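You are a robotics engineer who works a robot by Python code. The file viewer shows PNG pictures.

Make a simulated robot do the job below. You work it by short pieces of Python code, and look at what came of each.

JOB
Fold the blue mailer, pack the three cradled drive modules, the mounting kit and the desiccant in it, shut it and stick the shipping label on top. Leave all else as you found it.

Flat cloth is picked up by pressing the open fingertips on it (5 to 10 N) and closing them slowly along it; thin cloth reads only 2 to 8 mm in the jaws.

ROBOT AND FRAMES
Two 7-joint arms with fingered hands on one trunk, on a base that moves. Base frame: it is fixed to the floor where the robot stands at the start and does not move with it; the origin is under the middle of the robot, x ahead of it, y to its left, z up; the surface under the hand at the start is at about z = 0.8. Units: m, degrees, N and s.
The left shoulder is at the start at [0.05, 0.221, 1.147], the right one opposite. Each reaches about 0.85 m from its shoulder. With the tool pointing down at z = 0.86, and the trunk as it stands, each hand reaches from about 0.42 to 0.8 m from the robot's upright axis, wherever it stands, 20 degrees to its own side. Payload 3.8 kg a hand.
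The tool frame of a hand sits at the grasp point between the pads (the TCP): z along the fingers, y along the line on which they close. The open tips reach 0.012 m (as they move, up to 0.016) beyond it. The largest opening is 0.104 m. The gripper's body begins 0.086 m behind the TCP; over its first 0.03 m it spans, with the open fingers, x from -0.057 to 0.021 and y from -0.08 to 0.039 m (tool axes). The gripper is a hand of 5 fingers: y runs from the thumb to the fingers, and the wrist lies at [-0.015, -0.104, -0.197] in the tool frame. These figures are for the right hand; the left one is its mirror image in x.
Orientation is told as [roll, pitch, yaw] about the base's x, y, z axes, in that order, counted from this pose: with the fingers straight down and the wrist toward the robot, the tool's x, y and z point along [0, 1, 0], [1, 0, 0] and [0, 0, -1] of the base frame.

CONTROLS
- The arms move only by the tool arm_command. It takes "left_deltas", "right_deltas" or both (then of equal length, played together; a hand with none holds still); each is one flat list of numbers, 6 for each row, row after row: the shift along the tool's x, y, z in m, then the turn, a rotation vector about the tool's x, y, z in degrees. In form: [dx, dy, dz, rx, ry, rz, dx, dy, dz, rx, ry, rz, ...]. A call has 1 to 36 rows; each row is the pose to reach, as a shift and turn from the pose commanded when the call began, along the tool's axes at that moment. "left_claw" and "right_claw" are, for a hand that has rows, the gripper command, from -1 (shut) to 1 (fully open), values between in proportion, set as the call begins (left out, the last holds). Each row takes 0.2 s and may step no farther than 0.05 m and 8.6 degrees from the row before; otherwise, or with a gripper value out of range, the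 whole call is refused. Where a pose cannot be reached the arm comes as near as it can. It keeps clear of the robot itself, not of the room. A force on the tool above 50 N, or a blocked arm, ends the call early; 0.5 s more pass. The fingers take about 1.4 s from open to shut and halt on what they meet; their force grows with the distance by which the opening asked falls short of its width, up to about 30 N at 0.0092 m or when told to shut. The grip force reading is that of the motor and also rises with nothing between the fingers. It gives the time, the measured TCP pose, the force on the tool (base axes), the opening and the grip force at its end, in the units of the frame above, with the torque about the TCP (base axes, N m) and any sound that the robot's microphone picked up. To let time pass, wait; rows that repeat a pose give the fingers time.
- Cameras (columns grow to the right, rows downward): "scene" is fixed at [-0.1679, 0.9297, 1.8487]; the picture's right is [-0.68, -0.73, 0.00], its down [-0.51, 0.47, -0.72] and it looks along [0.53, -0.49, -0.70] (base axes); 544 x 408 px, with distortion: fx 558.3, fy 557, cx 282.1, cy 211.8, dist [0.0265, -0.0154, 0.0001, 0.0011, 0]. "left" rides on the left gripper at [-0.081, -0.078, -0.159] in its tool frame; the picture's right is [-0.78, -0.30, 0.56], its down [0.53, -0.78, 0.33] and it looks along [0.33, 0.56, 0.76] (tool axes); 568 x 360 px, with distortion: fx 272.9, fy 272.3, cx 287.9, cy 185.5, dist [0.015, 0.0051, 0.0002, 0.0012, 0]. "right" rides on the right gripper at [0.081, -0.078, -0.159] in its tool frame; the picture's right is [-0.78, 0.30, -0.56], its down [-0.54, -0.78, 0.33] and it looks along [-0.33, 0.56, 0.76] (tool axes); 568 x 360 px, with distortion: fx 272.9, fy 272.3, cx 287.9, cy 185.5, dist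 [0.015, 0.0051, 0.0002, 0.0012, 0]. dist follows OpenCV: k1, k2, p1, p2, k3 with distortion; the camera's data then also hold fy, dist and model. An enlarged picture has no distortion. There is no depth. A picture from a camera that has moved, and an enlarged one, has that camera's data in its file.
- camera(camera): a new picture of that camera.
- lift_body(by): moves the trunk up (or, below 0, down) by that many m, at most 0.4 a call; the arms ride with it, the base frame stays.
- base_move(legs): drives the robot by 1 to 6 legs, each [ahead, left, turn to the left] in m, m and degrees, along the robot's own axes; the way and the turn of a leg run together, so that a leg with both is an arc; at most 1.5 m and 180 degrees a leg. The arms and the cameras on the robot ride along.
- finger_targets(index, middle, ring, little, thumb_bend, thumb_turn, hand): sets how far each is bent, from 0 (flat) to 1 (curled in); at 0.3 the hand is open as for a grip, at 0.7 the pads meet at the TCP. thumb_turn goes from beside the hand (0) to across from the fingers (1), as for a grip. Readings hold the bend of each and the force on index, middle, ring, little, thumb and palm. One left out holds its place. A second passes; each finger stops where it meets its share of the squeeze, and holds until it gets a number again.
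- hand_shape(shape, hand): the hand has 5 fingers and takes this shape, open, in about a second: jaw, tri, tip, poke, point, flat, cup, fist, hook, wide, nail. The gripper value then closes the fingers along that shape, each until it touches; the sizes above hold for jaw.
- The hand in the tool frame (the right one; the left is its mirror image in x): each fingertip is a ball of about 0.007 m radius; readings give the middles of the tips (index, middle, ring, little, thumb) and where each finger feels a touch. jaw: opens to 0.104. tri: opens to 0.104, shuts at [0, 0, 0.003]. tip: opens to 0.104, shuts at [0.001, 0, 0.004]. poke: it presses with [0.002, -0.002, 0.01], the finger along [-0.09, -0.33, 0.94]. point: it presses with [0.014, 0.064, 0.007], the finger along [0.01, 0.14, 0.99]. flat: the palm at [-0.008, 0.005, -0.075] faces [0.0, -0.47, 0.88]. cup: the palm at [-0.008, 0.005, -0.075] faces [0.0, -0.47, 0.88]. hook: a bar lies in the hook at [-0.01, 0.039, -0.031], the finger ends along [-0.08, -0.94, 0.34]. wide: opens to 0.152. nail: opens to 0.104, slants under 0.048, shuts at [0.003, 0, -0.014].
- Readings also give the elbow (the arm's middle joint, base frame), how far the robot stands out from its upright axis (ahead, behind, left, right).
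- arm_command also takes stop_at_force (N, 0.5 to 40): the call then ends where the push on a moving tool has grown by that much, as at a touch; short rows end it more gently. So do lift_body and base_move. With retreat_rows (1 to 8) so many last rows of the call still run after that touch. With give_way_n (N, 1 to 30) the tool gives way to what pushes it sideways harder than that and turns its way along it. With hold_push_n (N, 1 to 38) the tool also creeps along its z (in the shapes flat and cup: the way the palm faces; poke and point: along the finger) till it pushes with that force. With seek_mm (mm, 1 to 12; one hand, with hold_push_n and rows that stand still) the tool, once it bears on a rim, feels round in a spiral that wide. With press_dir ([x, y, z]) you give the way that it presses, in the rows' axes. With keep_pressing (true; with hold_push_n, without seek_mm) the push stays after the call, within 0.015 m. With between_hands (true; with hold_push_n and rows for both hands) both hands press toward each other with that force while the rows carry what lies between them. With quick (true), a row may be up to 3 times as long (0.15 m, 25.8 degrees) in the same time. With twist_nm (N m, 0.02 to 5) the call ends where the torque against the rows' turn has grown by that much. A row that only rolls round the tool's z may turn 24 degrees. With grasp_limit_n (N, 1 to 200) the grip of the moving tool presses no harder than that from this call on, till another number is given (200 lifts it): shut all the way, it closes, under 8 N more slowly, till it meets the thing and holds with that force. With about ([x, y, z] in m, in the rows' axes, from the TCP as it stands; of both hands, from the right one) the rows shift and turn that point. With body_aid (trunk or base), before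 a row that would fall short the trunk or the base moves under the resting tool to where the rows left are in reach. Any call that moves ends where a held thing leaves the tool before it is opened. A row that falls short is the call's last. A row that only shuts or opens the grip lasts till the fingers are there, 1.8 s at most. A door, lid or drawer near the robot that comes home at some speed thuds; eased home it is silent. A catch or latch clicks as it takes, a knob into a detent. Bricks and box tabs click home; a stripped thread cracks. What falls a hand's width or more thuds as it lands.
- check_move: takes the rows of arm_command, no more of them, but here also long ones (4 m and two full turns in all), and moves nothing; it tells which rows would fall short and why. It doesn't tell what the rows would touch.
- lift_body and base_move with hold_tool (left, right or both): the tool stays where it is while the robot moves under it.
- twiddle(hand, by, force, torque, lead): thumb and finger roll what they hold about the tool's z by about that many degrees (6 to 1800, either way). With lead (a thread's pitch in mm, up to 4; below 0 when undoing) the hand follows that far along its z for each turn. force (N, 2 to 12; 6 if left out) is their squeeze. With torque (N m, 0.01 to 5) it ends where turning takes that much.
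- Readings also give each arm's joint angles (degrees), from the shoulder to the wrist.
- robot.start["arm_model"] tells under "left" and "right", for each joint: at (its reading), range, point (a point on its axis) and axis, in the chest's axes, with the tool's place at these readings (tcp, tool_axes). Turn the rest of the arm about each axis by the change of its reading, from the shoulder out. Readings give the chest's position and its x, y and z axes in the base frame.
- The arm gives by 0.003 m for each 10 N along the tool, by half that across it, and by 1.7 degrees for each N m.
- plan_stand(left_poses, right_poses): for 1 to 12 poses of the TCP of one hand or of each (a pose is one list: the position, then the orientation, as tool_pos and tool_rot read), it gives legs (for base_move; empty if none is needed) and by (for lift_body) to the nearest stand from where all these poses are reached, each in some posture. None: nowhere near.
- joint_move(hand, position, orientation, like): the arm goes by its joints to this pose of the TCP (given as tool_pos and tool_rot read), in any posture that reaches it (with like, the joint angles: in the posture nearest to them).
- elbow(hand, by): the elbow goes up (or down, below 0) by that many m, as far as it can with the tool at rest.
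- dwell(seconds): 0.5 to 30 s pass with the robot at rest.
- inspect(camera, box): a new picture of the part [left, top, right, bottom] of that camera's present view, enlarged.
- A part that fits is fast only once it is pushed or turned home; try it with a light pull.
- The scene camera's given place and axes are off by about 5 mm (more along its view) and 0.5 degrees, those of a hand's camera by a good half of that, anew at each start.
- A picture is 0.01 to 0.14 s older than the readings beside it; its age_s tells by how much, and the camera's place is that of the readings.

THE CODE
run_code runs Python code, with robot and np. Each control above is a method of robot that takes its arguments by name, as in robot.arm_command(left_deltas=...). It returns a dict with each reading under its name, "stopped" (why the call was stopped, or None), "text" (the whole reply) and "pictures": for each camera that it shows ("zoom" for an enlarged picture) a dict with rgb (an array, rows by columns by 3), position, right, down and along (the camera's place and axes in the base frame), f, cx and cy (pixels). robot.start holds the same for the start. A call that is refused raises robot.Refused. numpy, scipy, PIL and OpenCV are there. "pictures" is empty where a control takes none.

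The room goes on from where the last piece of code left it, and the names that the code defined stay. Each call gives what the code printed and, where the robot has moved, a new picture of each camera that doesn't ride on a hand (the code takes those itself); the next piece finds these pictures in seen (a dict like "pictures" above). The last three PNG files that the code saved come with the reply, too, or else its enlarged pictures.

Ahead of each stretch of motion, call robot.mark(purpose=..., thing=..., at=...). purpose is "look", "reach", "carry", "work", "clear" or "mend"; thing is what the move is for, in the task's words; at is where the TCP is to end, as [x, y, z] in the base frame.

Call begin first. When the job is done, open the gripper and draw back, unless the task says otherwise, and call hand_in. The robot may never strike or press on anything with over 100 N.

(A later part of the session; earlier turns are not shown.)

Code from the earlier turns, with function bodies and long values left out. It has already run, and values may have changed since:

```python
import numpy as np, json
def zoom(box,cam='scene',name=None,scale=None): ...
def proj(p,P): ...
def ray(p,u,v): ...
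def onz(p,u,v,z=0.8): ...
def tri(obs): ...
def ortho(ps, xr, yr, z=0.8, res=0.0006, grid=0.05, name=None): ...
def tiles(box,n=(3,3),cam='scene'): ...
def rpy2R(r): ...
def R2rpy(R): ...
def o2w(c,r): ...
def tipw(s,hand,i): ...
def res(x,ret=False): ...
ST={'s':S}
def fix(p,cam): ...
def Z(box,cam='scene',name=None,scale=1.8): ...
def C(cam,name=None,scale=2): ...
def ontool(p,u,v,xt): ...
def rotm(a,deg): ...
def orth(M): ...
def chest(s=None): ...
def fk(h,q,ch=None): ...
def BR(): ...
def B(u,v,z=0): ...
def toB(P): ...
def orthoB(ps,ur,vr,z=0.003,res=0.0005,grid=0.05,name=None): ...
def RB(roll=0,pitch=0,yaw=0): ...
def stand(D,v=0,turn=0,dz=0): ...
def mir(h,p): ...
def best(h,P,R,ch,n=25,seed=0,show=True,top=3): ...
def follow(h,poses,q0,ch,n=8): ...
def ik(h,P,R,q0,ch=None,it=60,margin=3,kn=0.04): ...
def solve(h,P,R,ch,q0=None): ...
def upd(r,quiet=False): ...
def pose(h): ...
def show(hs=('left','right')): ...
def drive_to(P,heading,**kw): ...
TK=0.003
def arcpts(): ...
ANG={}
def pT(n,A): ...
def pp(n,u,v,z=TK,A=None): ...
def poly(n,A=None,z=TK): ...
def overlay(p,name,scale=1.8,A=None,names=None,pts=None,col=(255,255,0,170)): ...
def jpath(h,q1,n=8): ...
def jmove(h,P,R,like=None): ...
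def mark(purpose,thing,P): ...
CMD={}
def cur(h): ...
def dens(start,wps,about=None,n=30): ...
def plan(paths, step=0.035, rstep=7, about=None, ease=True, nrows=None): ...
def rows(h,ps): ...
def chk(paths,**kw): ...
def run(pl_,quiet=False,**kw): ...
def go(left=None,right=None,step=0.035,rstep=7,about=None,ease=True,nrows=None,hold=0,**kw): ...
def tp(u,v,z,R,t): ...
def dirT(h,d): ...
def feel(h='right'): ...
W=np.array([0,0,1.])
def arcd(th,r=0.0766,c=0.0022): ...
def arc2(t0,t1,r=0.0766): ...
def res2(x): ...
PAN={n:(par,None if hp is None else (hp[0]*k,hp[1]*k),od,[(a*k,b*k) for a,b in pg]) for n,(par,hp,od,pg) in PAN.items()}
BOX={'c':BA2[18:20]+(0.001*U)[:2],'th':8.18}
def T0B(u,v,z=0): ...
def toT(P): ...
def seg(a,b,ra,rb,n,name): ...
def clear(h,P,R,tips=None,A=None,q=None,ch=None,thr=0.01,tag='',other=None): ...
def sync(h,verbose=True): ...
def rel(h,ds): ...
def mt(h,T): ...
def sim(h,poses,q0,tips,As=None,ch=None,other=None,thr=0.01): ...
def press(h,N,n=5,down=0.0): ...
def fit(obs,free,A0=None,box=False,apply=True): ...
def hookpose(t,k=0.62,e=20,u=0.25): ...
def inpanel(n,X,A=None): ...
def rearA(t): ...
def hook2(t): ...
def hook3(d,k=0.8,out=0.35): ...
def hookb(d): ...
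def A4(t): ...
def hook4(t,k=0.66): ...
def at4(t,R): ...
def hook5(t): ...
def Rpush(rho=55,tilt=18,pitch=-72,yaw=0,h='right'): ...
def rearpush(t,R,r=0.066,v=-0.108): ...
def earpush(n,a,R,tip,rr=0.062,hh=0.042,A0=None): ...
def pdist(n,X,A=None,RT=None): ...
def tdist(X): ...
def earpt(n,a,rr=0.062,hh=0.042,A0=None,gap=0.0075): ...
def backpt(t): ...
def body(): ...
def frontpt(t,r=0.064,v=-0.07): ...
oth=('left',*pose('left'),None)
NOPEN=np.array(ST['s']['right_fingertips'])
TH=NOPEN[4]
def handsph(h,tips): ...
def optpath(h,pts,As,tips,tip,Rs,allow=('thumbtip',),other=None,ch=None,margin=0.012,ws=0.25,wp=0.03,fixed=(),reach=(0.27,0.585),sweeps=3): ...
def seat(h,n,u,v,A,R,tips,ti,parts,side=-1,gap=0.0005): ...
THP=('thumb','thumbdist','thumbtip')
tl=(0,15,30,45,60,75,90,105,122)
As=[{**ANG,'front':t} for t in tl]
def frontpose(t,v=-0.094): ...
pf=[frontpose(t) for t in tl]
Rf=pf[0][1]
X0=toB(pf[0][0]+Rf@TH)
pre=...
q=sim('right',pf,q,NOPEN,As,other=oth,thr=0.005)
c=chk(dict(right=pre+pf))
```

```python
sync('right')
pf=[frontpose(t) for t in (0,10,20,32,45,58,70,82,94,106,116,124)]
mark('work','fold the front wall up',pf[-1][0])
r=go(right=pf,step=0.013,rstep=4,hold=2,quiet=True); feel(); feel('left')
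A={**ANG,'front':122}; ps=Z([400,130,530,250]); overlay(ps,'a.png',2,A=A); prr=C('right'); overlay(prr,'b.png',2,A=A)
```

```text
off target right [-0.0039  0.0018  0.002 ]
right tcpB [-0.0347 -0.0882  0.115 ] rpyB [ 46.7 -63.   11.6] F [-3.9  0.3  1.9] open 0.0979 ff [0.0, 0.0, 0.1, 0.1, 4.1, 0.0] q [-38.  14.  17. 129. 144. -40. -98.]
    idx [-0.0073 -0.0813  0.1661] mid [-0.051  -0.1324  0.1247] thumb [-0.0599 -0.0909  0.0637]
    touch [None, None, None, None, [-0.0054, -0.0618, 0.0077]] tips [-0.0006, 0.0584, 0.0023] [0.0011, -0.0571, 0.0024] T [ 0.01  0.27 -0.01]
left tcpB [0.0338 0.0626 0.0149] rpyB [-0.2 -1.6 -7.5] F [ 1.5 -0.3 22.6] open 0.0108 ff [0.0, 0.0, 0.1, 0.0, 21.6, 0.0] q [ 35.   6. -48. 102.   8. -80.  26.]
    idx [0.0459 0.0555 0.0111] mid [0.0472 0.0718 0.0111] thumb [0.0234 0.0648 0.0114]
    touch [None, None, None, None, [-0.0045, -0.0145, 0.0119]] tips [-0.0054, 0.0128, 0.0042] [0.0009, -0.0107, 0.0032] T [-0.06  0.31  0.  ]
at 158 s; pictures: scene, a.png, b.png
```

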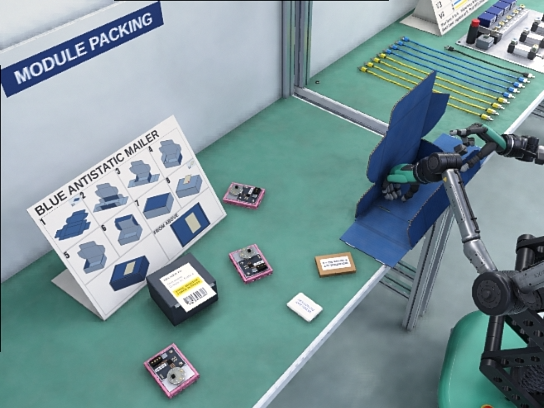

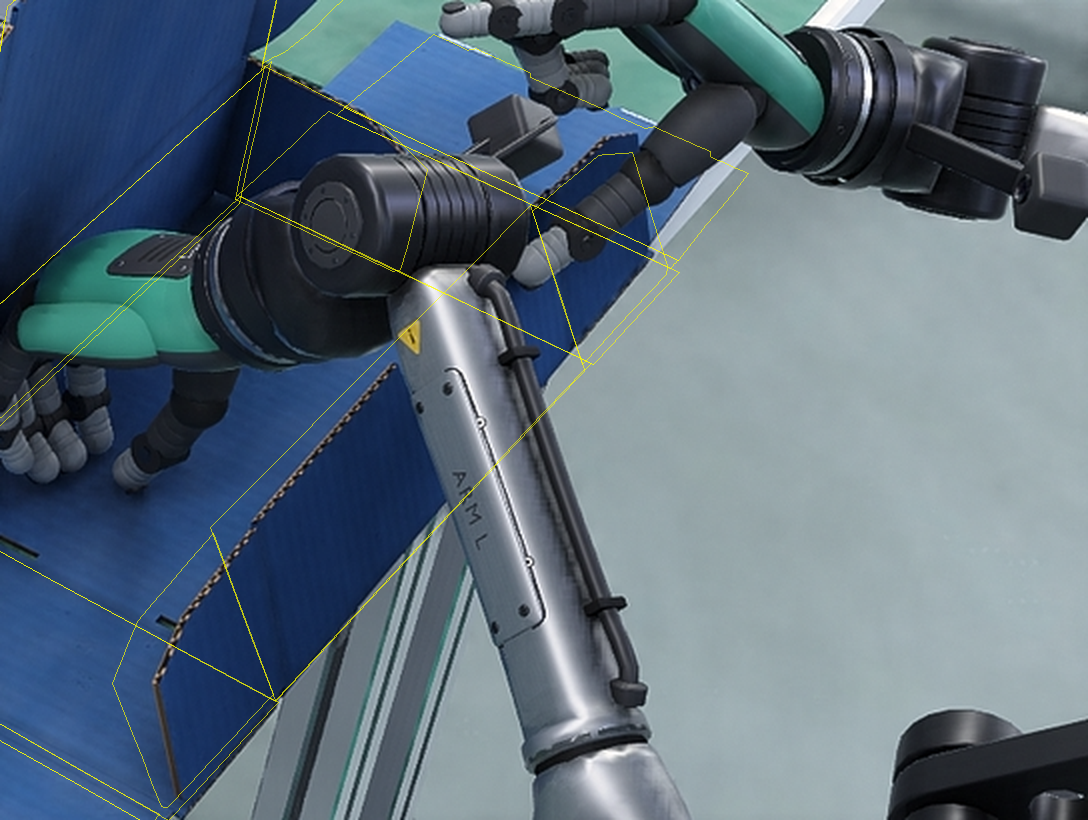

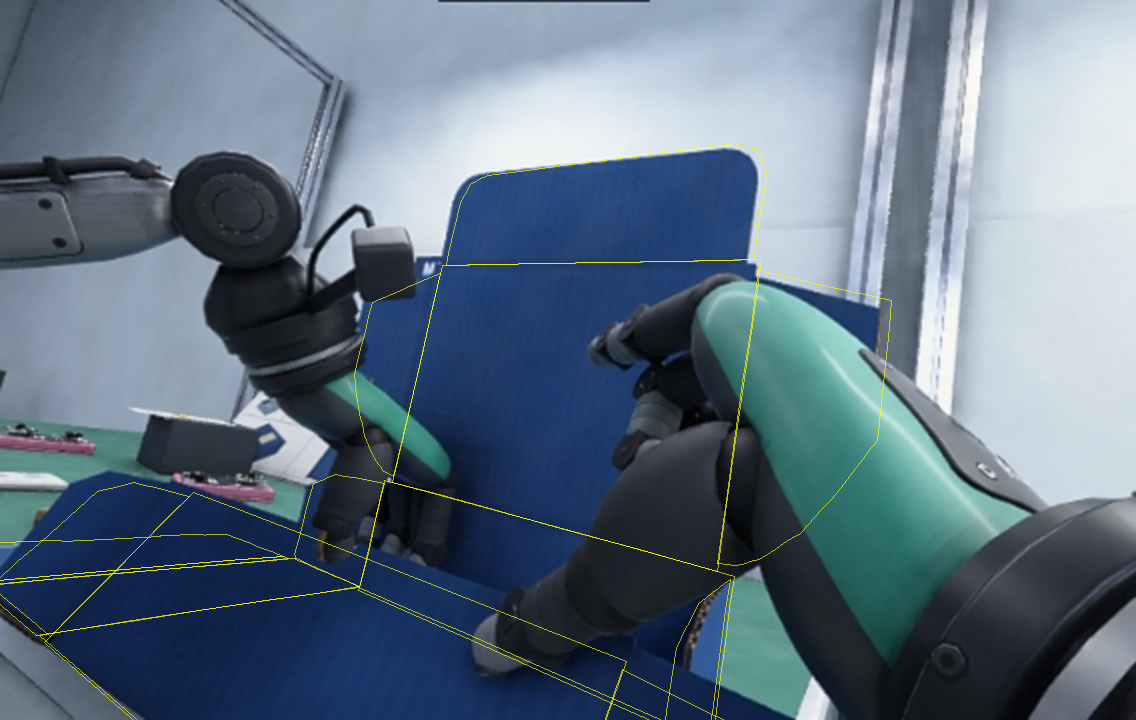

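```python
import inspect as _i
ps=Z([400,130,530,250],name='a.png',scale=2)
pa=Z([300,90,544,300],name='b.png',scale=1.8)
pl_c=C('left','c.png')
print(feel('right'), feel('left'))
print({k:v for k,v in ST['s'].items() if 'force' in k})
```

```text
right tcpB [-0.0347 -0.0882  0.115 ] rpyB [ 46.7 -63.   11.6] F [-3.9  0.3  1.9] open 0.0979 ff [0.0, 0.0, 0.1, 0.1, 4.1, 0.0] q [-38.  14.  17. 129. 144. -40. -98.]
    idx [-0.0073 -0.0813  0.1661] mid [-0.051  -0.1324  0.1247] thumb [-0.0599 -0.0909  0.0637]
    touch [None, None, None, None, [-0.0054, -0.0618, 0.0077]] tips [-0.0006, 0.0584, 0.0023] [0.0011, -0.0571, 0.0024] T [ 0.01  0.27 -0.01]
left tcpB [0.0338 0.0626 0.0149] rpyB [-0.2 -1.6 -7.5] F [ 1.5 -0.3 22.6] open 0.0108 ff [0.0, 0.0, 0.1, 0.0, 21.6, 0.0] q [ 35.   6. -48. 102.   8. -80.  26.]
    idx [0.0459 0.0555 0.0111] mid [0.0472 0.0718 0.0111] thumb [0.0234 0.0648 0.0114]
    touch [None, None, None, None, [-0.0045, -0.0145, 0.0119]] tips [-0.0054, 0.0128, 0.0042] [0.0009, -0.0107, 0.0032] T [-0.06  0.31  0.  ]
None None
{'left_contact_force': [1.5, -0.1, 22.6], 'left_mean force': [1.34, 0.21, 21.1], 'left_grip_force': 0.0, 'left_finger forces': [0.0, 0.0, 0.1, 0.0, 21.6, 0.0], 'right_contact_force': [-3.9, -0.1, 1.9], 'right_mean force': [-3.27, -0.68, 1.51], 'right_grip_force': 0.0, 'right_finger forces': [0.0, 0.0, 0.1, 0.1, 4.1, 0.0]}
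at 158 s; pictures: a.png, b.png, c.png
```

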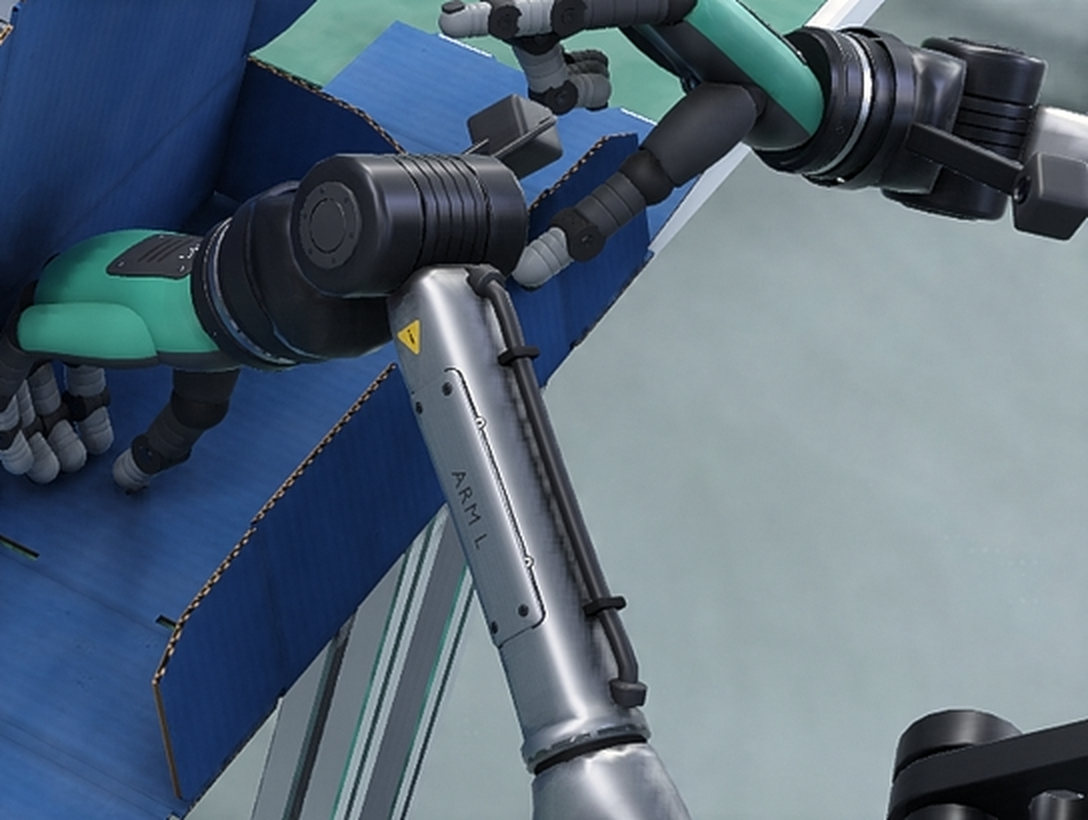

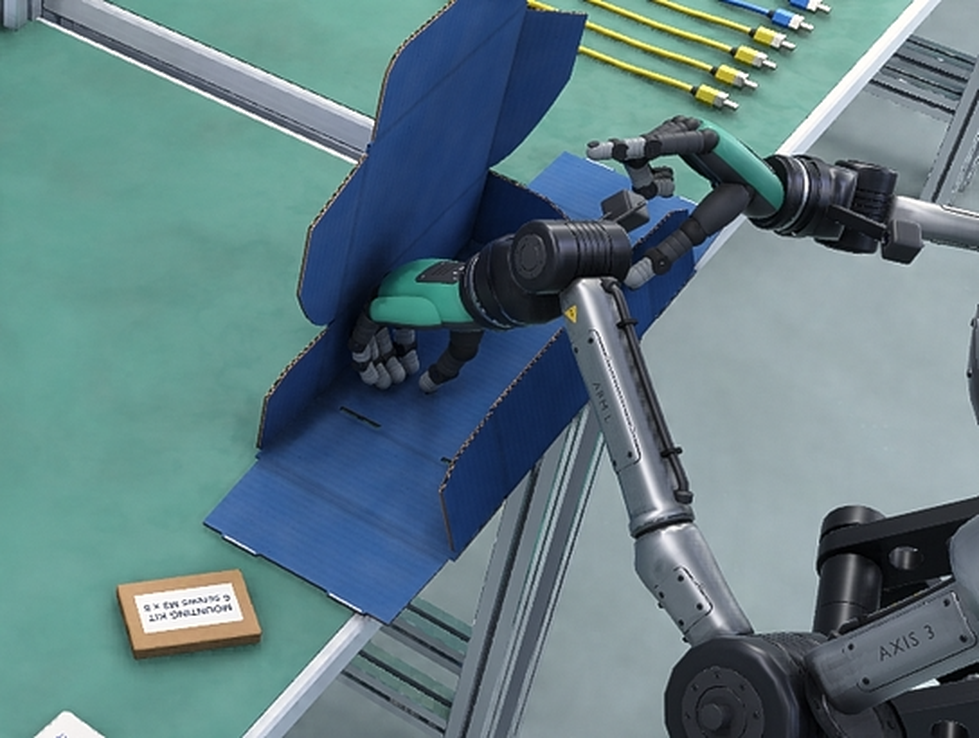

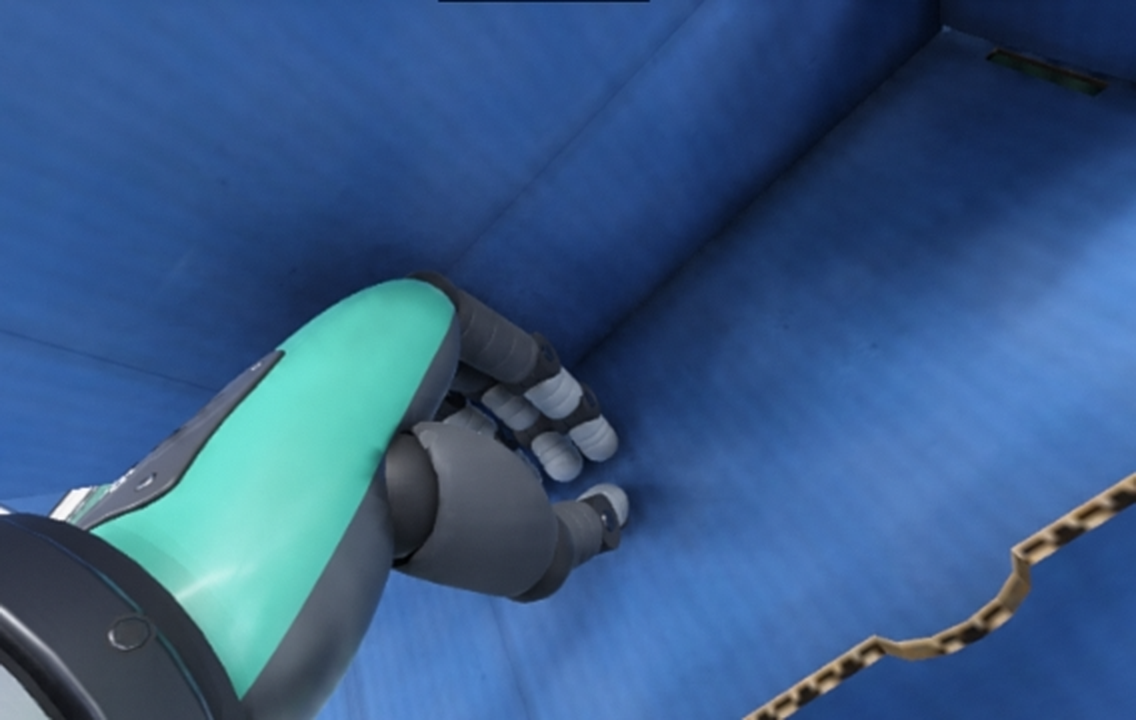

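```python
ANG['front']=110
A=fit([(ps,2,[('efL',-143,203,157,683),('base',-83.5,124.7,277,701,0),('inR',77.2,-286.7,397,21),('efR',-143,-203,637,134,0)]),
       (pa,1.8,[('inL',77.2,286.7,204,523),('inL',-77.2,286.7,388,623)])],['front'],box=True)
overlay(pa,'a.png',1.8); overlay(ps,'b.png',2)
print(BOX); feel('right'); feel('left')
print(PAN)
```

```text
{'front': np.float64(109.6)} box (array([ 0.006 , -0.0012]), np.float64(8.25)) res mm [-1.   0.3  1.9 -2.  -0.9  0.3  0.8  0.7 -0.7 -0.2 -0.1  0.9]
{'c': array([ 0.3981, -0.1425]), 'th': np.float64(8.247360733314366)}
right tcpB [-0.0444 -0.0855  0.115 ] rpyB [ 46.7 -63.    9.2] F [-3.9  0.5  1.9] open 0.0979 ff [0.0, 0.0, 0.1, 0.1, 4.1, 0.0] q [-38.  14.  17. 129. 144. -40. -98.]
    idx [-0.0167 -0.0797  0.1661] mid [-0.0626 -0.1289  0.1247] thumb [-0.0697 -0.087   0.0637]
    touch [None, None, None, None, [-0.0054, -0.0618, 0.0077]] tips [-0.0006, 0.0584, 0.0023] [0.0011, -0.0571, 0.0024] T [ 0.02  0.27 -0.01]
left tcpB [0.0304 0.0623 0.0149] rpyB [-0.2 -1.6 -9.9] F [ 1.5 -0.3 22.6] open 0.0108 ff [0.0, 0.0, 0.1, 0.0, 21.6, 0.0] q [ 35.   6. -48. 102.   8. -80.  26.]
    idx [0.0422 0.0547 0.0111] mid [0.0442 0.0709 0.0111] thumb [0.0201 0.065  0.0114]
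    touch [None, None, None, None, [-0.0045, -0.0145, 0.0119]] tips [-0.0054, 0.0128, 0.0042] [0.0009, -0.0107, 0.0032] T [-0.05  0.31  0.  ]
{'base': (None, None, None, [(-83.498, -127.259), (83.498, -127.259), (83.498, 127.259), (-83.498, 127.259)]), 'front': ('base', (-83.498, 0.0), (-1, 0), [(-83.498, -124.744), (-160.5576, -124.744), (-160.5576, 124.744), (-83.498, 124.744)]), 'rear': ('base', (83.498, 0.0), (1, 0), [(83.498, -124.744), (160.25580000000002, -124.744), (160.25580000000002, 124.744), (83.498, 124.744)]), 'lid': ('rear', (160.25580000000002, 0.0), (1, 0), [(160.25580000000002, -116.696), (323.1272, -116.696), (323.1272, 116.696), (160.25580000000002, 116.696)]), 'tuck': ('lid', (323.1272, 0.0), (1, 0), [(323.1272, -112.672), (373.226, -112.672), (388.316, -106.636), (394.352, -91.546), (394.352, 91.546), (388.316, 106.636), (373.226, 112.672), (323.1272, 112.672)]), 'efL': ('front', (0.0, 124.241), (0, 1), [(-86.013, 124.241), (-86.013, 200.194), (-88.528, 203.212), (-142.852, 203.212), (-154.421, 179.571), (-157.942, 124.241)]), 'erL': ('rear', (0.0, 124.241), (0, 1), [(86.013, 124.241), (86.013, 200.194), (88.528, 203.212), (142.852, 203.212), (154.421, 179.571), (157.942, 124.241)]), 'sideL': ('base', (0.0, 127.259), (0, 1), [(-84.504, 127.259), (-84.504, 205.224), (84.504, 205.224), (84.504, 127.259)]), 'spL': ('sideL', (0.0, 205.224), (0, 1), [(-80.48, 205.224), (-80.48, 212.266), (80.48, 212.266), (80.48, 205.224)]), 'inL': ('spL', (0.0, 212.266), (0, 1), [(-80.48, 212.266), (-77.1602, 286.71), (-59.354, 286.71), (-57.342, 289.728), (-30.18, 289.728), (-28.168, 286.71), (28.168, 286.71), (30.18, 289.728), (57.342, 289.728), (59.354, 286.71), (77.1602, 286.71), (80.48, 212.266)]), 'dustL': ('lid', (0.0, 116.696), (0, 1), [(164, 116.7), (166, 128),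 (172, 139), (188, 157), (208, 171), (232, 185), (292.5, 185), (317, 116.7)]), 'efR': ('front', (0.0, -124.241), (0, -1), [(-86.013, -124.241), (-86.013, -200.194), (-88.528, -203.212), (-142.852, -203.212), (-154.421, -179.571), (-157.942, -124.241)]), 'erR': ('rear', (0.0, -124.241), (0, -1), [(86.013, -124.241), (86.013, -200.194), (88.528, -203.212), (142.852, -203.212), (154.421, -179.571), (157.942, -124.241)]), 'sideR': ('base', (0.0, -127.259), (0, -1), [(-84.504, -127.259), (-84.504, -205.224), (84.504, -205.224), (84.504, -127.259)]), 'spR': ('sideR', (0.0, -205.224), (0, -1), [(-80.48, -205.224), (-80.48, -212.266), (80.48, -212.266), (80.48, -205.224)]), 'inR': ('spR', (0.0, -212.266), (0, -1), [(-80.48, -212.266), (-77.1602, -286.71), (-59.354, -286.71), (-57.342, -289.728), (-30.18, -289.728), (-28.168, -286.71), (28.168, -286.71), (30.18, -289.728), (57.342, -289.728), (59.354, -286.71), (77.1602, -286.71), (80.48, -212.266)]), 'dustR': ('lid', (0.0, -116.696), (0, -1), [(164, -116.7), (166, -128), (172, -139), (188, -157), (208, -171), (232, -185), (292.5, -185), (317, -116.7)])}
at 158 s; pictures: a.png, b.png
```

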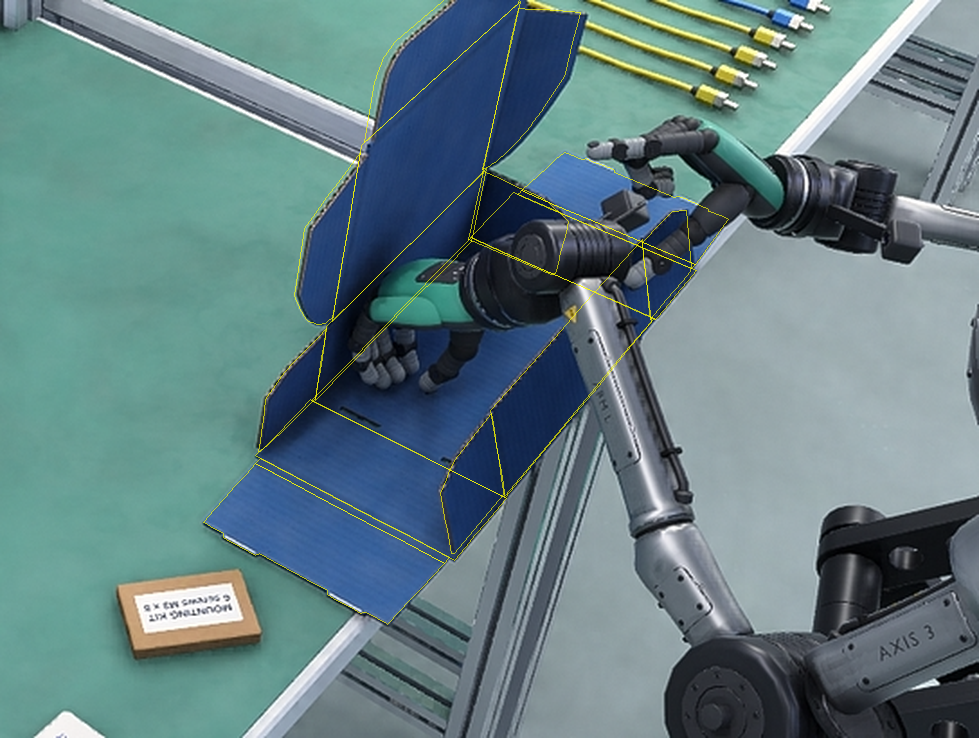

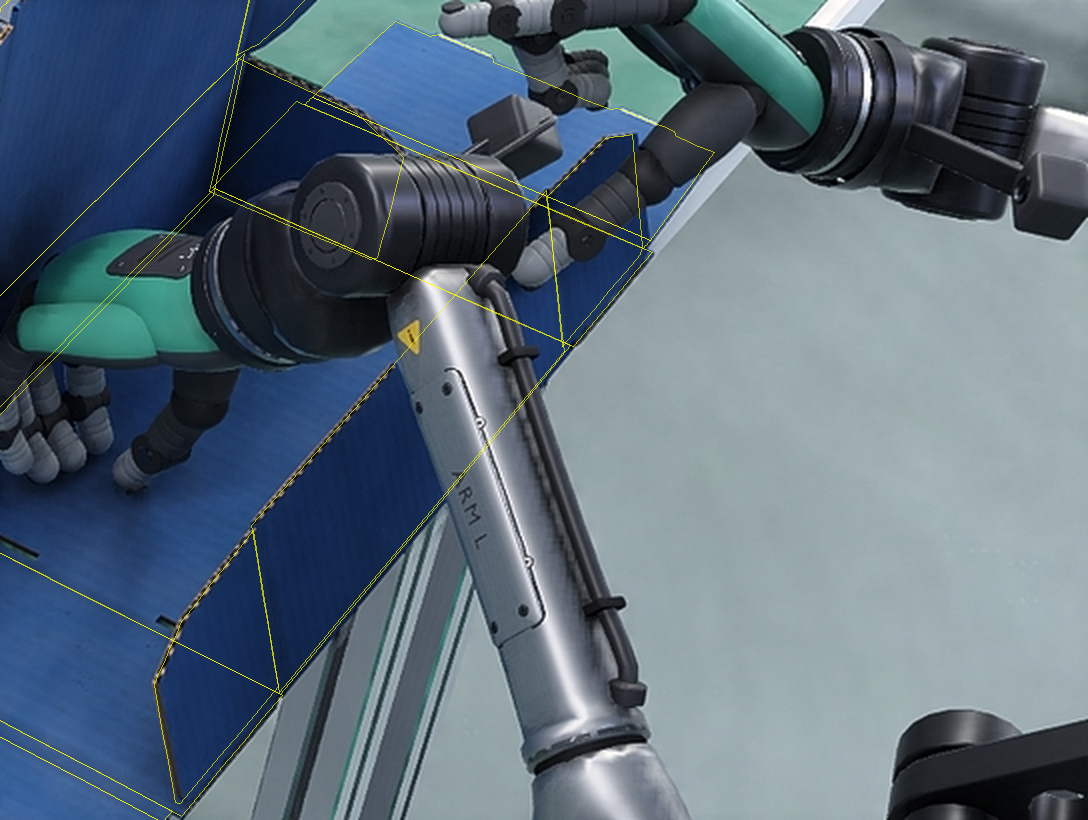

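```python
for t in (110,115,121,110,100,88,80):
    P,R=frontpose(t,v=-0.085); print(t,np.round(toB(P),4),np.round(toB(P+R@TH),4),np.round(R2rpy(BR().T@R)))
    clear('right',P,R,NOPEN,{**ANG,'front':t},other=('left',*pose('left'),None))
sync('right'); print(toB(CMD['right'][0]))
```

```text
110 [-0.0455 -0.0811  0.1181] [-0.0704 -0.085   0.0638] [ 46. -63.  12.]
     right front:thumbtip 0
115 [-0.0401 -0.0811  0.1167] [-0.065  -0.085   0.0624] [ 46. -63.  12.]
     right front:thumbtip 0
121 [-0.0339 -0.0811  0.1144] [-0.0588 -0.085   0.0601] [ 46. -63.  12.]
     right front:thumbtip 0
110 [-0.0455 -0.0811  0.1181] [-0.0704 -0.085   0.0638] [ 46. -63.  12.]
     right front:thumbtip 0
100 [-0.0565 -0.0811  0.1194] [-0.0814 -0.085   0.0651] [ 46. -63.  12.]
     right front:thumbtip 0
88 [-0.0705 -0.0808  0.1187] [-0.0947 -0.085   0.0641] [ 45. -64.  12.]
     right front:thumbtip 0
80 [-0.0816 -0.0798  0.1175] [-0.1033 -0.085   0.062 ] [ 41. -66.  16.]
     right front:thumbtip 1
  cmd offset right [ 0.0034 -0.0016 -0.0019]
[-0.0411 -0.0871  0.1131]
at 158 s; pictures: scene
```

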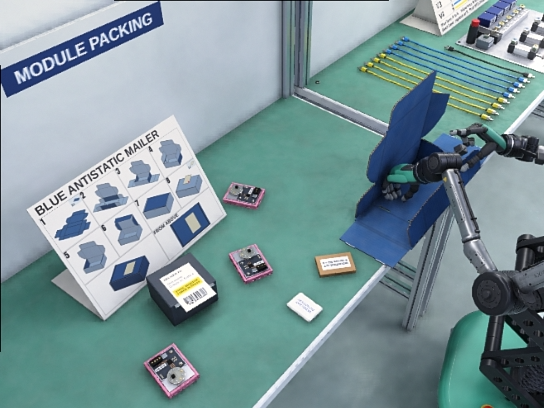

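```python
sync('right',False)
wps=[frontpose(t,v=-0.086) for t in (119,123,126)]
mark('work','front wall of the mailer',wps[-1][0])
r=go(right=wps,step=0.006,quiet=True); print(r['stopped']); feel('right'); feel('left')
ps=Z([400,130,530,250],name='a.png',scale=2)
pa=Z([300,90,544,300],name='b.png',scale=1.8)
overlay(ps,'a.png',2,{**ANG,'front':121},names=['front','efL','efR','inR','sideL'])
overlay(pa,'b.png',1.8,{**ANG,'front':121},names=['front','efL','efR','inR','inL'])
```

```text
None
right tcpB [-0.0308 -0.083   0.113 ] rpyB [ 46.1 -63.   11.7] F [-3.8 -0.7  0.5] open 0.1039 ff [0.0, 0.1, 0.0, 0.0, 4.4, 0.0] q [-34.  14.  17. 126. 140. -41. -94.]
    idx [-0.0033 -0.0761  0.1641] mid [-0.0474 -0.127   0.1229] thumb [-0.0577 -0.0872  0.0566]
    touch [None, None, None, None, [-0.0056, -0.07, 0.0047]] tips [-0.0006, 0.0584, 0.0023] [0.0, -0.0626, 0.0019] T [-0.07  0.31  0.02]
left tcpB [0.0309 0.062  0.015 ] rpyB [ -0.3  -1.6 -10. ] F [ 4.1 -0.4 21. ] open 0.0108 ff [0.0, 0.0, 0.0, 0.0, 21.1, 0.1] q [ 35.   6. -48. 102.   8. -80.  26.]
    idx [0.0427 0.0544 0.0112] mid [0.0447 0.0706 0.0112] thumb [0.0187 0.064  0.0112]
    touch [None, None, None, None, [-0.0037, -0.0153, 0.0124]] tips [-0.0054, 0.0128, 0.0042] [-0.0002, -0.0124, 0.0035] T [-0.02  0.26  0.01]
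at 159 s; pictures: scene, a.png, b.png
```

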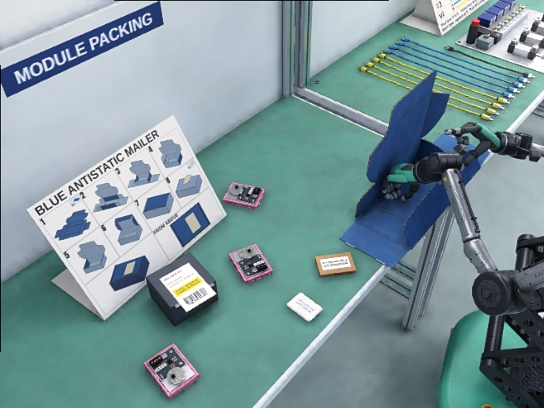

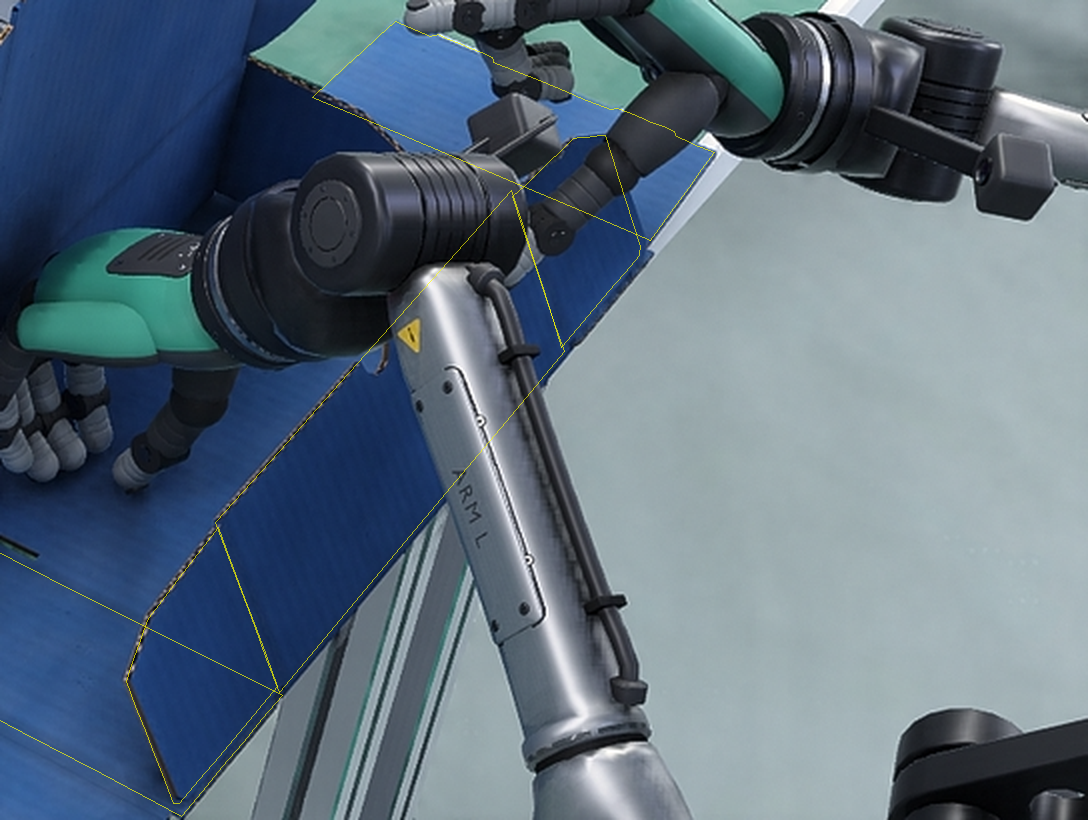

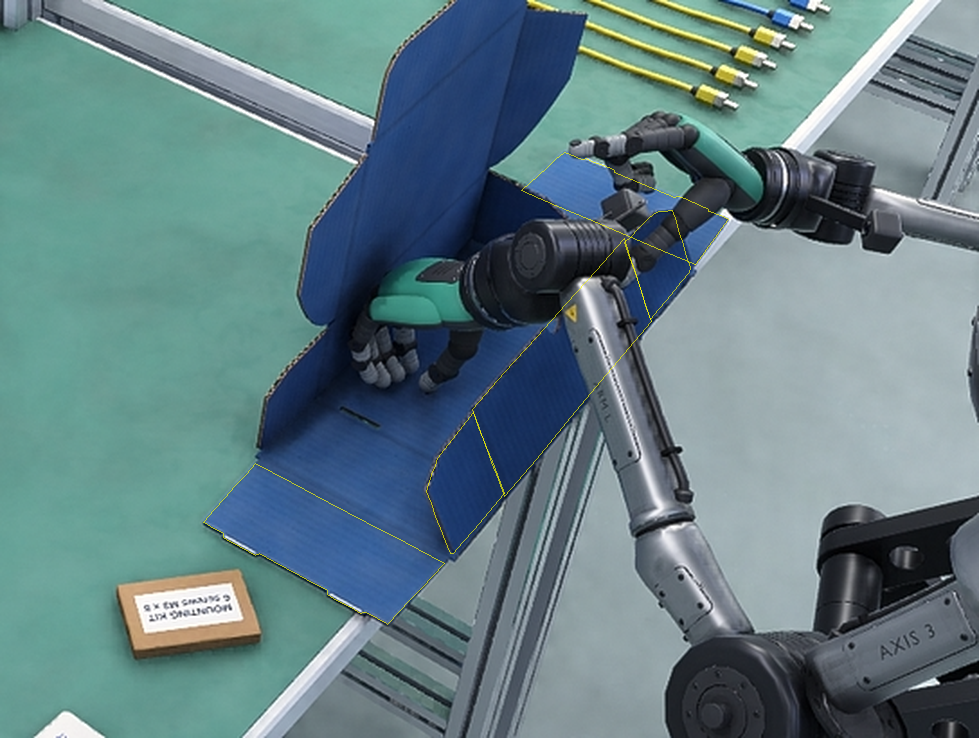

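```python
sync('right',False)
wps=[frontpose(t,v=v) for t,v in ((112,-0.086),(100,-0.086),(88,-0.09),(78,-0.10))]
mark('clear','front wall of the mailer',wps[-1][0])
r=go(right=wps,step=0.012,quiet=True); print(r['stopped']); feel('right'); feel('left')
ps=Z([400,130,530,250],name='a.png',scale=2)
pa=Z([300,90,544,300],name='b.png',scale=1.8)
overlay(ps,'a.png',2,{**ANG,'front':92},names=['front','efL','efR','inR','sideL'])
overlay(pa,'b.png',1.8,{**ANG,'front':92},names=['front','efL','efR','inR','inL'])
```

```text
None
right tcpB [-0.0846 -0.0937  0.116 ] rpyB [ 38.5 -67.5  17.8] F [0.1 0.8 0.2] open 0.0994 ff [0.1, 0.0, 0.0, 0.1, 0.0, 0.1] q [ -44.    7.   20.  131.  142.  -50. -102.]
    idx [-0.0617 -0.0854  0.1691] mid [-0.1028 -0.1371  0.1258] thumb [-0.1044 -0.0986  0.0611]
    touch None tips [-0.0006, 0.0584, 0.0023] [-0.0004, -0.0585, 0.0026] T [-0.05 -0.01  0.01]
left tcpB [0.0306 0.0623 0.0142] rpyB [ -0.3  -1.6 -10. ] F [ 4.6 -0.5 21.4] open 0.0118 ff [0.1, 0.1, 0.0, 0.1, 21.6, 0.1] q [ 35.   6. -48. 102.   8. -80.  26.]
    idx [0.0424 0.0547 0.0104] mid [0.0444 0.0709 0.0104] thumb [0.0185 0.0642 0.0104]
    touch [None, None, None, None, [-0.0041, -0.0146, 0.0123]] tips [-0.0054, 0.0128, 0.0042] [-0.0002, -0.0124, 0.0035] T [-0.02  0.32  0.01]
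at 161 s; pictures: scene, a.png, b.png
```

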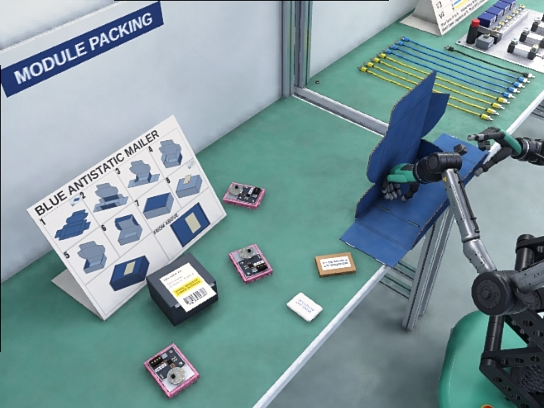

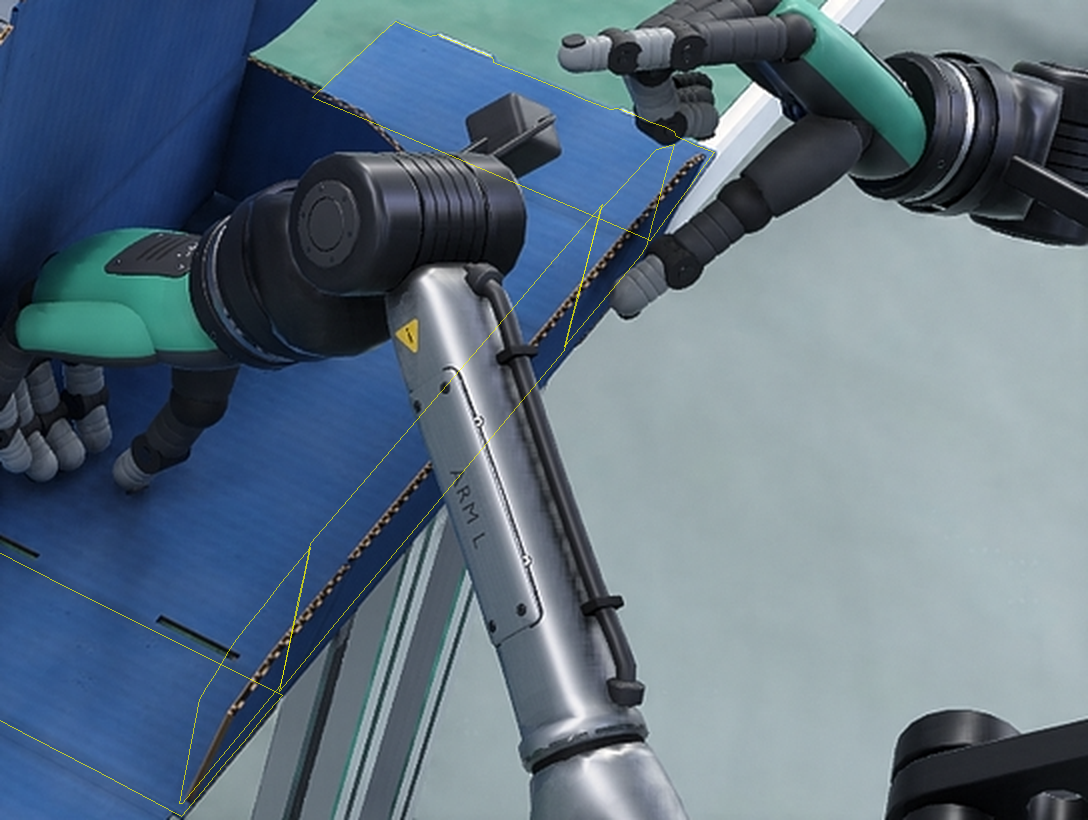

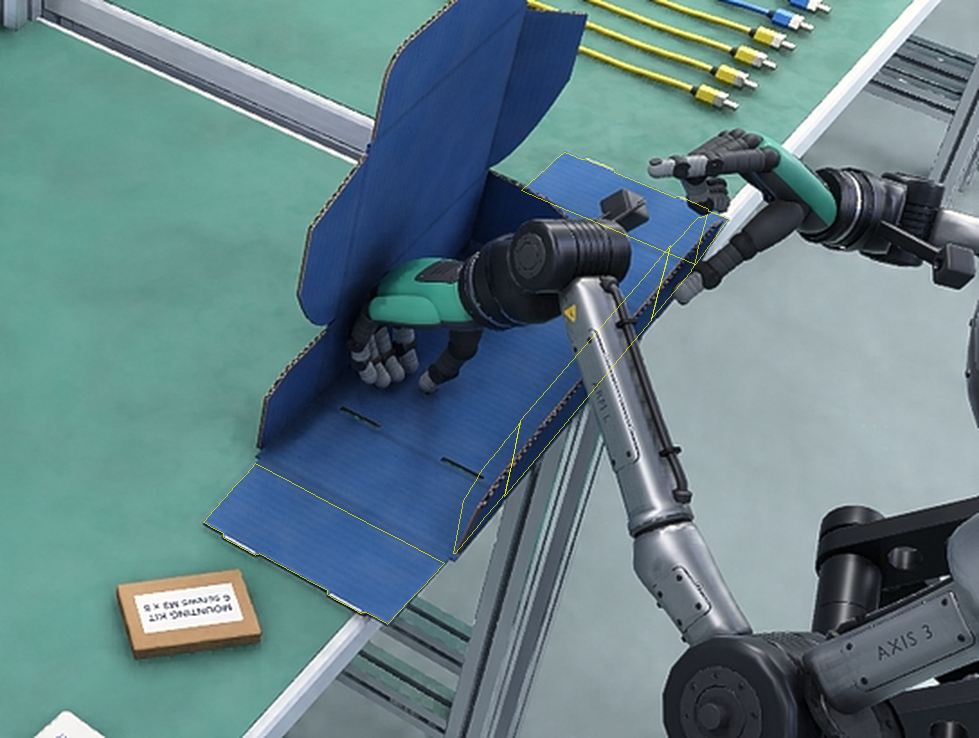

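```python
ps=Z([400,130,530,250],name='a.png',scale=2)
ANG['front']=80
A=fit([(ps,2,[('efL',-143,203,229,717),('efR',-143,-203,703,157)])],['front'])
for t in (121,128,134,138):
    P,R=frontpose(t,v=-0.086); print(t,np.round(toB(P),4),np.round(toB(P+R@TH),4))
    clear('right',P,R,NOPEN,{**ANG,'front':t},other=('left',*pose('left'),None))
    clear('left',*pose('left'),None,{**ANG,'front':t},thr=0.02)
```

```text
{'front': np.float64(79.9)} box  res mm [ 0.7 -0.4 -0.3 -0.1]
121 [-0.0339 -0.0821  0.1144] [-0.0588 -0.086   0.0601]
     right front:thumbtip 0
     left base:thumbtip 0; rear:middle 0; lid:ring 4; erL:little 18; dustL:palm 12; TABLE:thumbtip 3
128 [-0.0269 -0.0821  0.111 ] [-0.0518 -0.086   0.0567]
     right front:thumbtip 0
     left base:thumbtip 0; rear:middle 0; lid:ring 4; erL:little 18; dustL:palm 12; TABLE:thumbtip 3
134 [-0.0213 -0.0821  0.1074] [-0.0462 -0.086   0.0531]
     right front:thumbtip 0
     left base:thumbtip 0; rear:middle 0; lid:ring 4; erL:little 18; dustL:palm 12; TABLE:thumbtip 3
138 [-0.0178 -0.0821  0.1046] [-0.0427 -0.086   0.0503]
     right front:thumbtip 0
     left base:thumbtip 0; front:thumbbase 18; rear:middle 0; lid:ring 4; erL:little 18; dustL:palm 12; TABLE:thumbtip 3
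at 161 s; pictures: a.png
```

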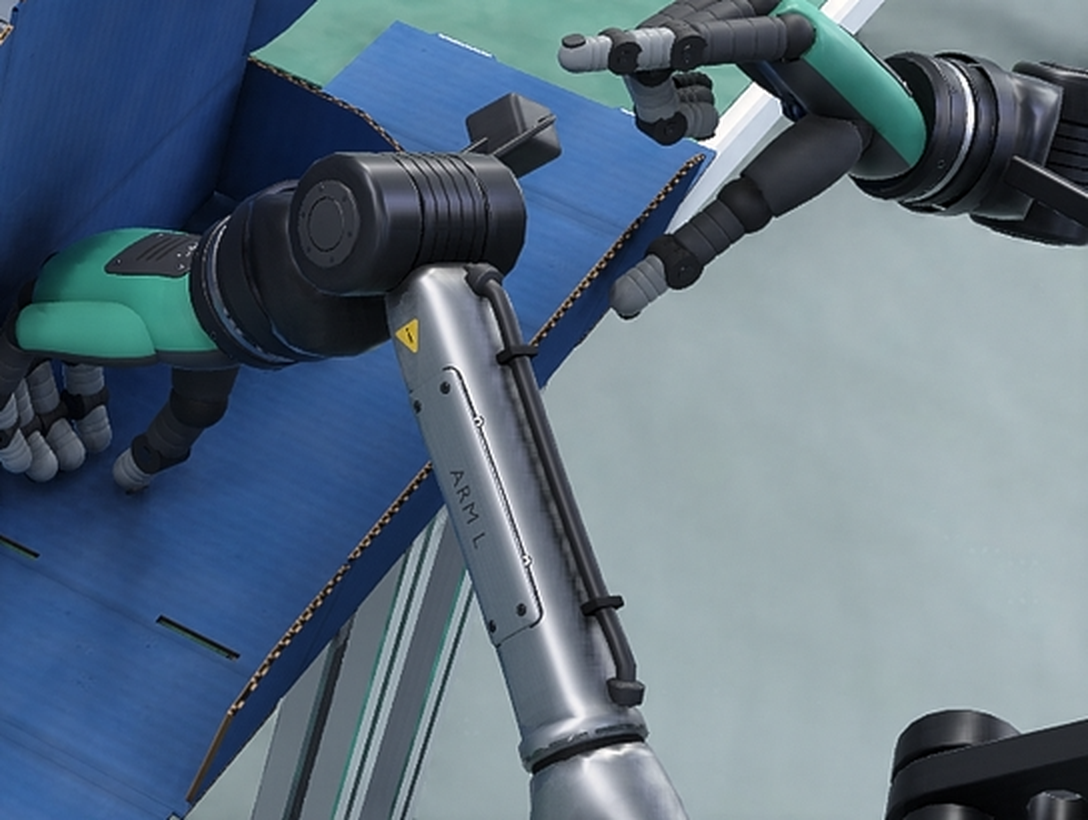

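```python
sync('right',False)
wps=[frontpose(t,v=v) for t,v in ((88,-0.092),(100,-0.086),(112,-0.086),(122,-0.086),(130,-0.086),(135,-0.086))]
mark('work','front wall of the mailer',wps[-1][0])
r=go(right=wps,step=0.012,quiet=True); print(r['stopped']); feel('right'); feel('left')
ps=Z([400,130,530,250],name='a.png',scale=2)
pa=Z([300,90,544,300],name='b.png',scale=1.8)
overlay(ps,'a.png',2,{**ANG,'front':130},names=['front','efL','efR','inR','sideL'])
overlay(pa,'b.png',1.8,{**ANG,'front':130},names=['front','efL','efR','inR','inL'])
```

```text
None
right tcpB [-0.023  -0.0815  0.1072] rpyB [ 46.6 -62.4  11.4] F [-5.2 -0.7  1.5] open 0.0979 ff [0.0, 0.0, 0.0, 0.1, 5.3, 0.1] q [-32.  15.  16. 124. 140. -41. -93.]
    idx [ 0.0051 -0.0746  0.158 ] mid [-0.0394 -0.1256  0.1172] thumb [-0.0531 -0.0853  0.0543]
    touch [None, None, None, None, [-0.002, -0.0678, 0.0065]] tips [-0.0006, 0.0584, 0.0023] [0.0032, -0.0609, 0.0] T [-0.06  0.38  0.01]
left tcpB [0.0302 0.0623 0.0141] rpyB [ -0.3  -1.6 -10. ] F [ 4.3 -0.8 20.8] open 0.0117 ff [0.0, 0.0, 0.0, 0.0, 20.3, 0.1] q [ 35.   6. -48. 102.   8. -80.  26.]
    idx [0.042  0.0547 0.0103] mid [0.0441 0.0709 0.0103] thumb [0.0181 0.0643 0.0103]
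    touch [None, None, None, None, [-0.0042, -0.0145, 0.0123]] tips [-0.0054, 0.0128, 0.0042] [-0.0002, -0.0124, 0.0035] T [-0.02  0.25  0.02]
at 163 s; pictures: scene, a.png, b.png
```

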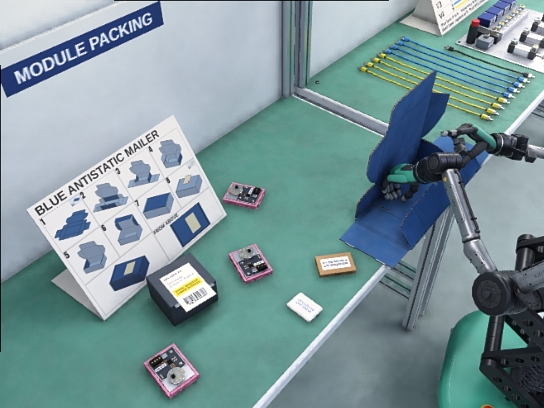

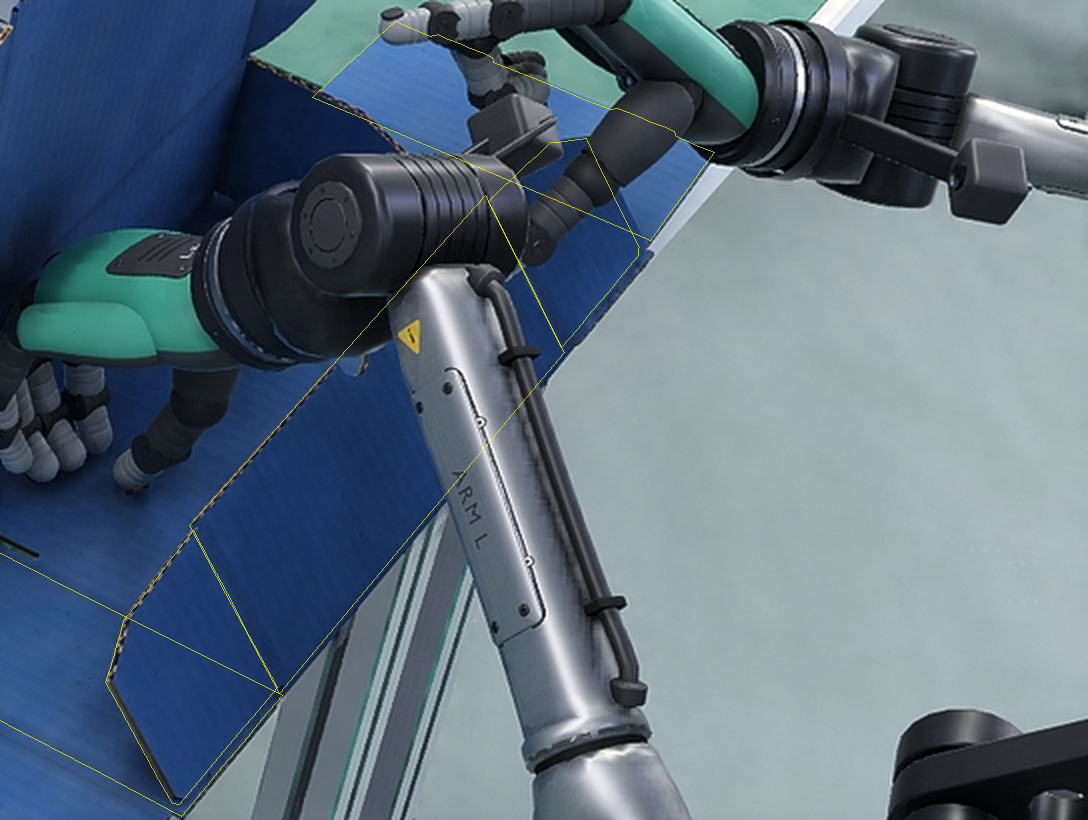

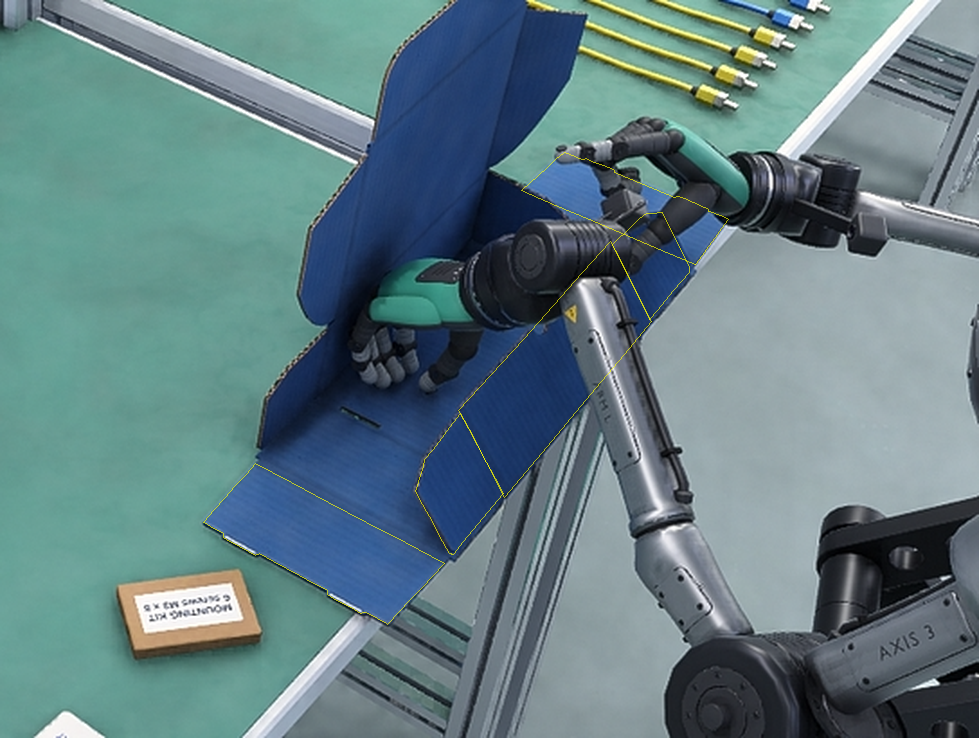

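```python
A1={**ANG,'front':89}
angs=[-8,10,30,50,70,90,105,116]
pts=[];As=[]
for a in angs:
    p_,A_=earpt('efR',a,rr=0.058,hh=0.048,A0=A1); A_['efR']=max(a,0); pts.append(p_); As.append(A_)
Rs=[Rpush(19,4,-75,-34+12*min(1,max(0,a)/90)) for a in angs]
wE=optpath('right',pts,As,NOPEN,TH,Rs,other=('left',*pose('left'),None))
print([np.round(toB(p),3).tolist() for p in pts])
```

```text
pen [0.0, 0.0, 0.0, 0.0, 0.0, 0.0, 0.0, 0.0]
rpy [[47, -63, 14], [47, -63, 15], [46, -63, 17], [46, -63, 19], [45, -63, 21], [45, -63, 23], [44, -63, 24], [44, -63, 25]]
[[-0.101, -0.18, 0.049], [-0.083, -0.183, 0.05], [-0.063, -0.179, 0.05], [-0.046, -0.168, 0.05], [-0.033, -0.153, 0.05], [-0.026, -0.133, 0.051], [-0.026, -0.118, 0.051], [-0.028, -0.107, 0.05]]
at 163 s; pictures: none, as the robot has not moved
```

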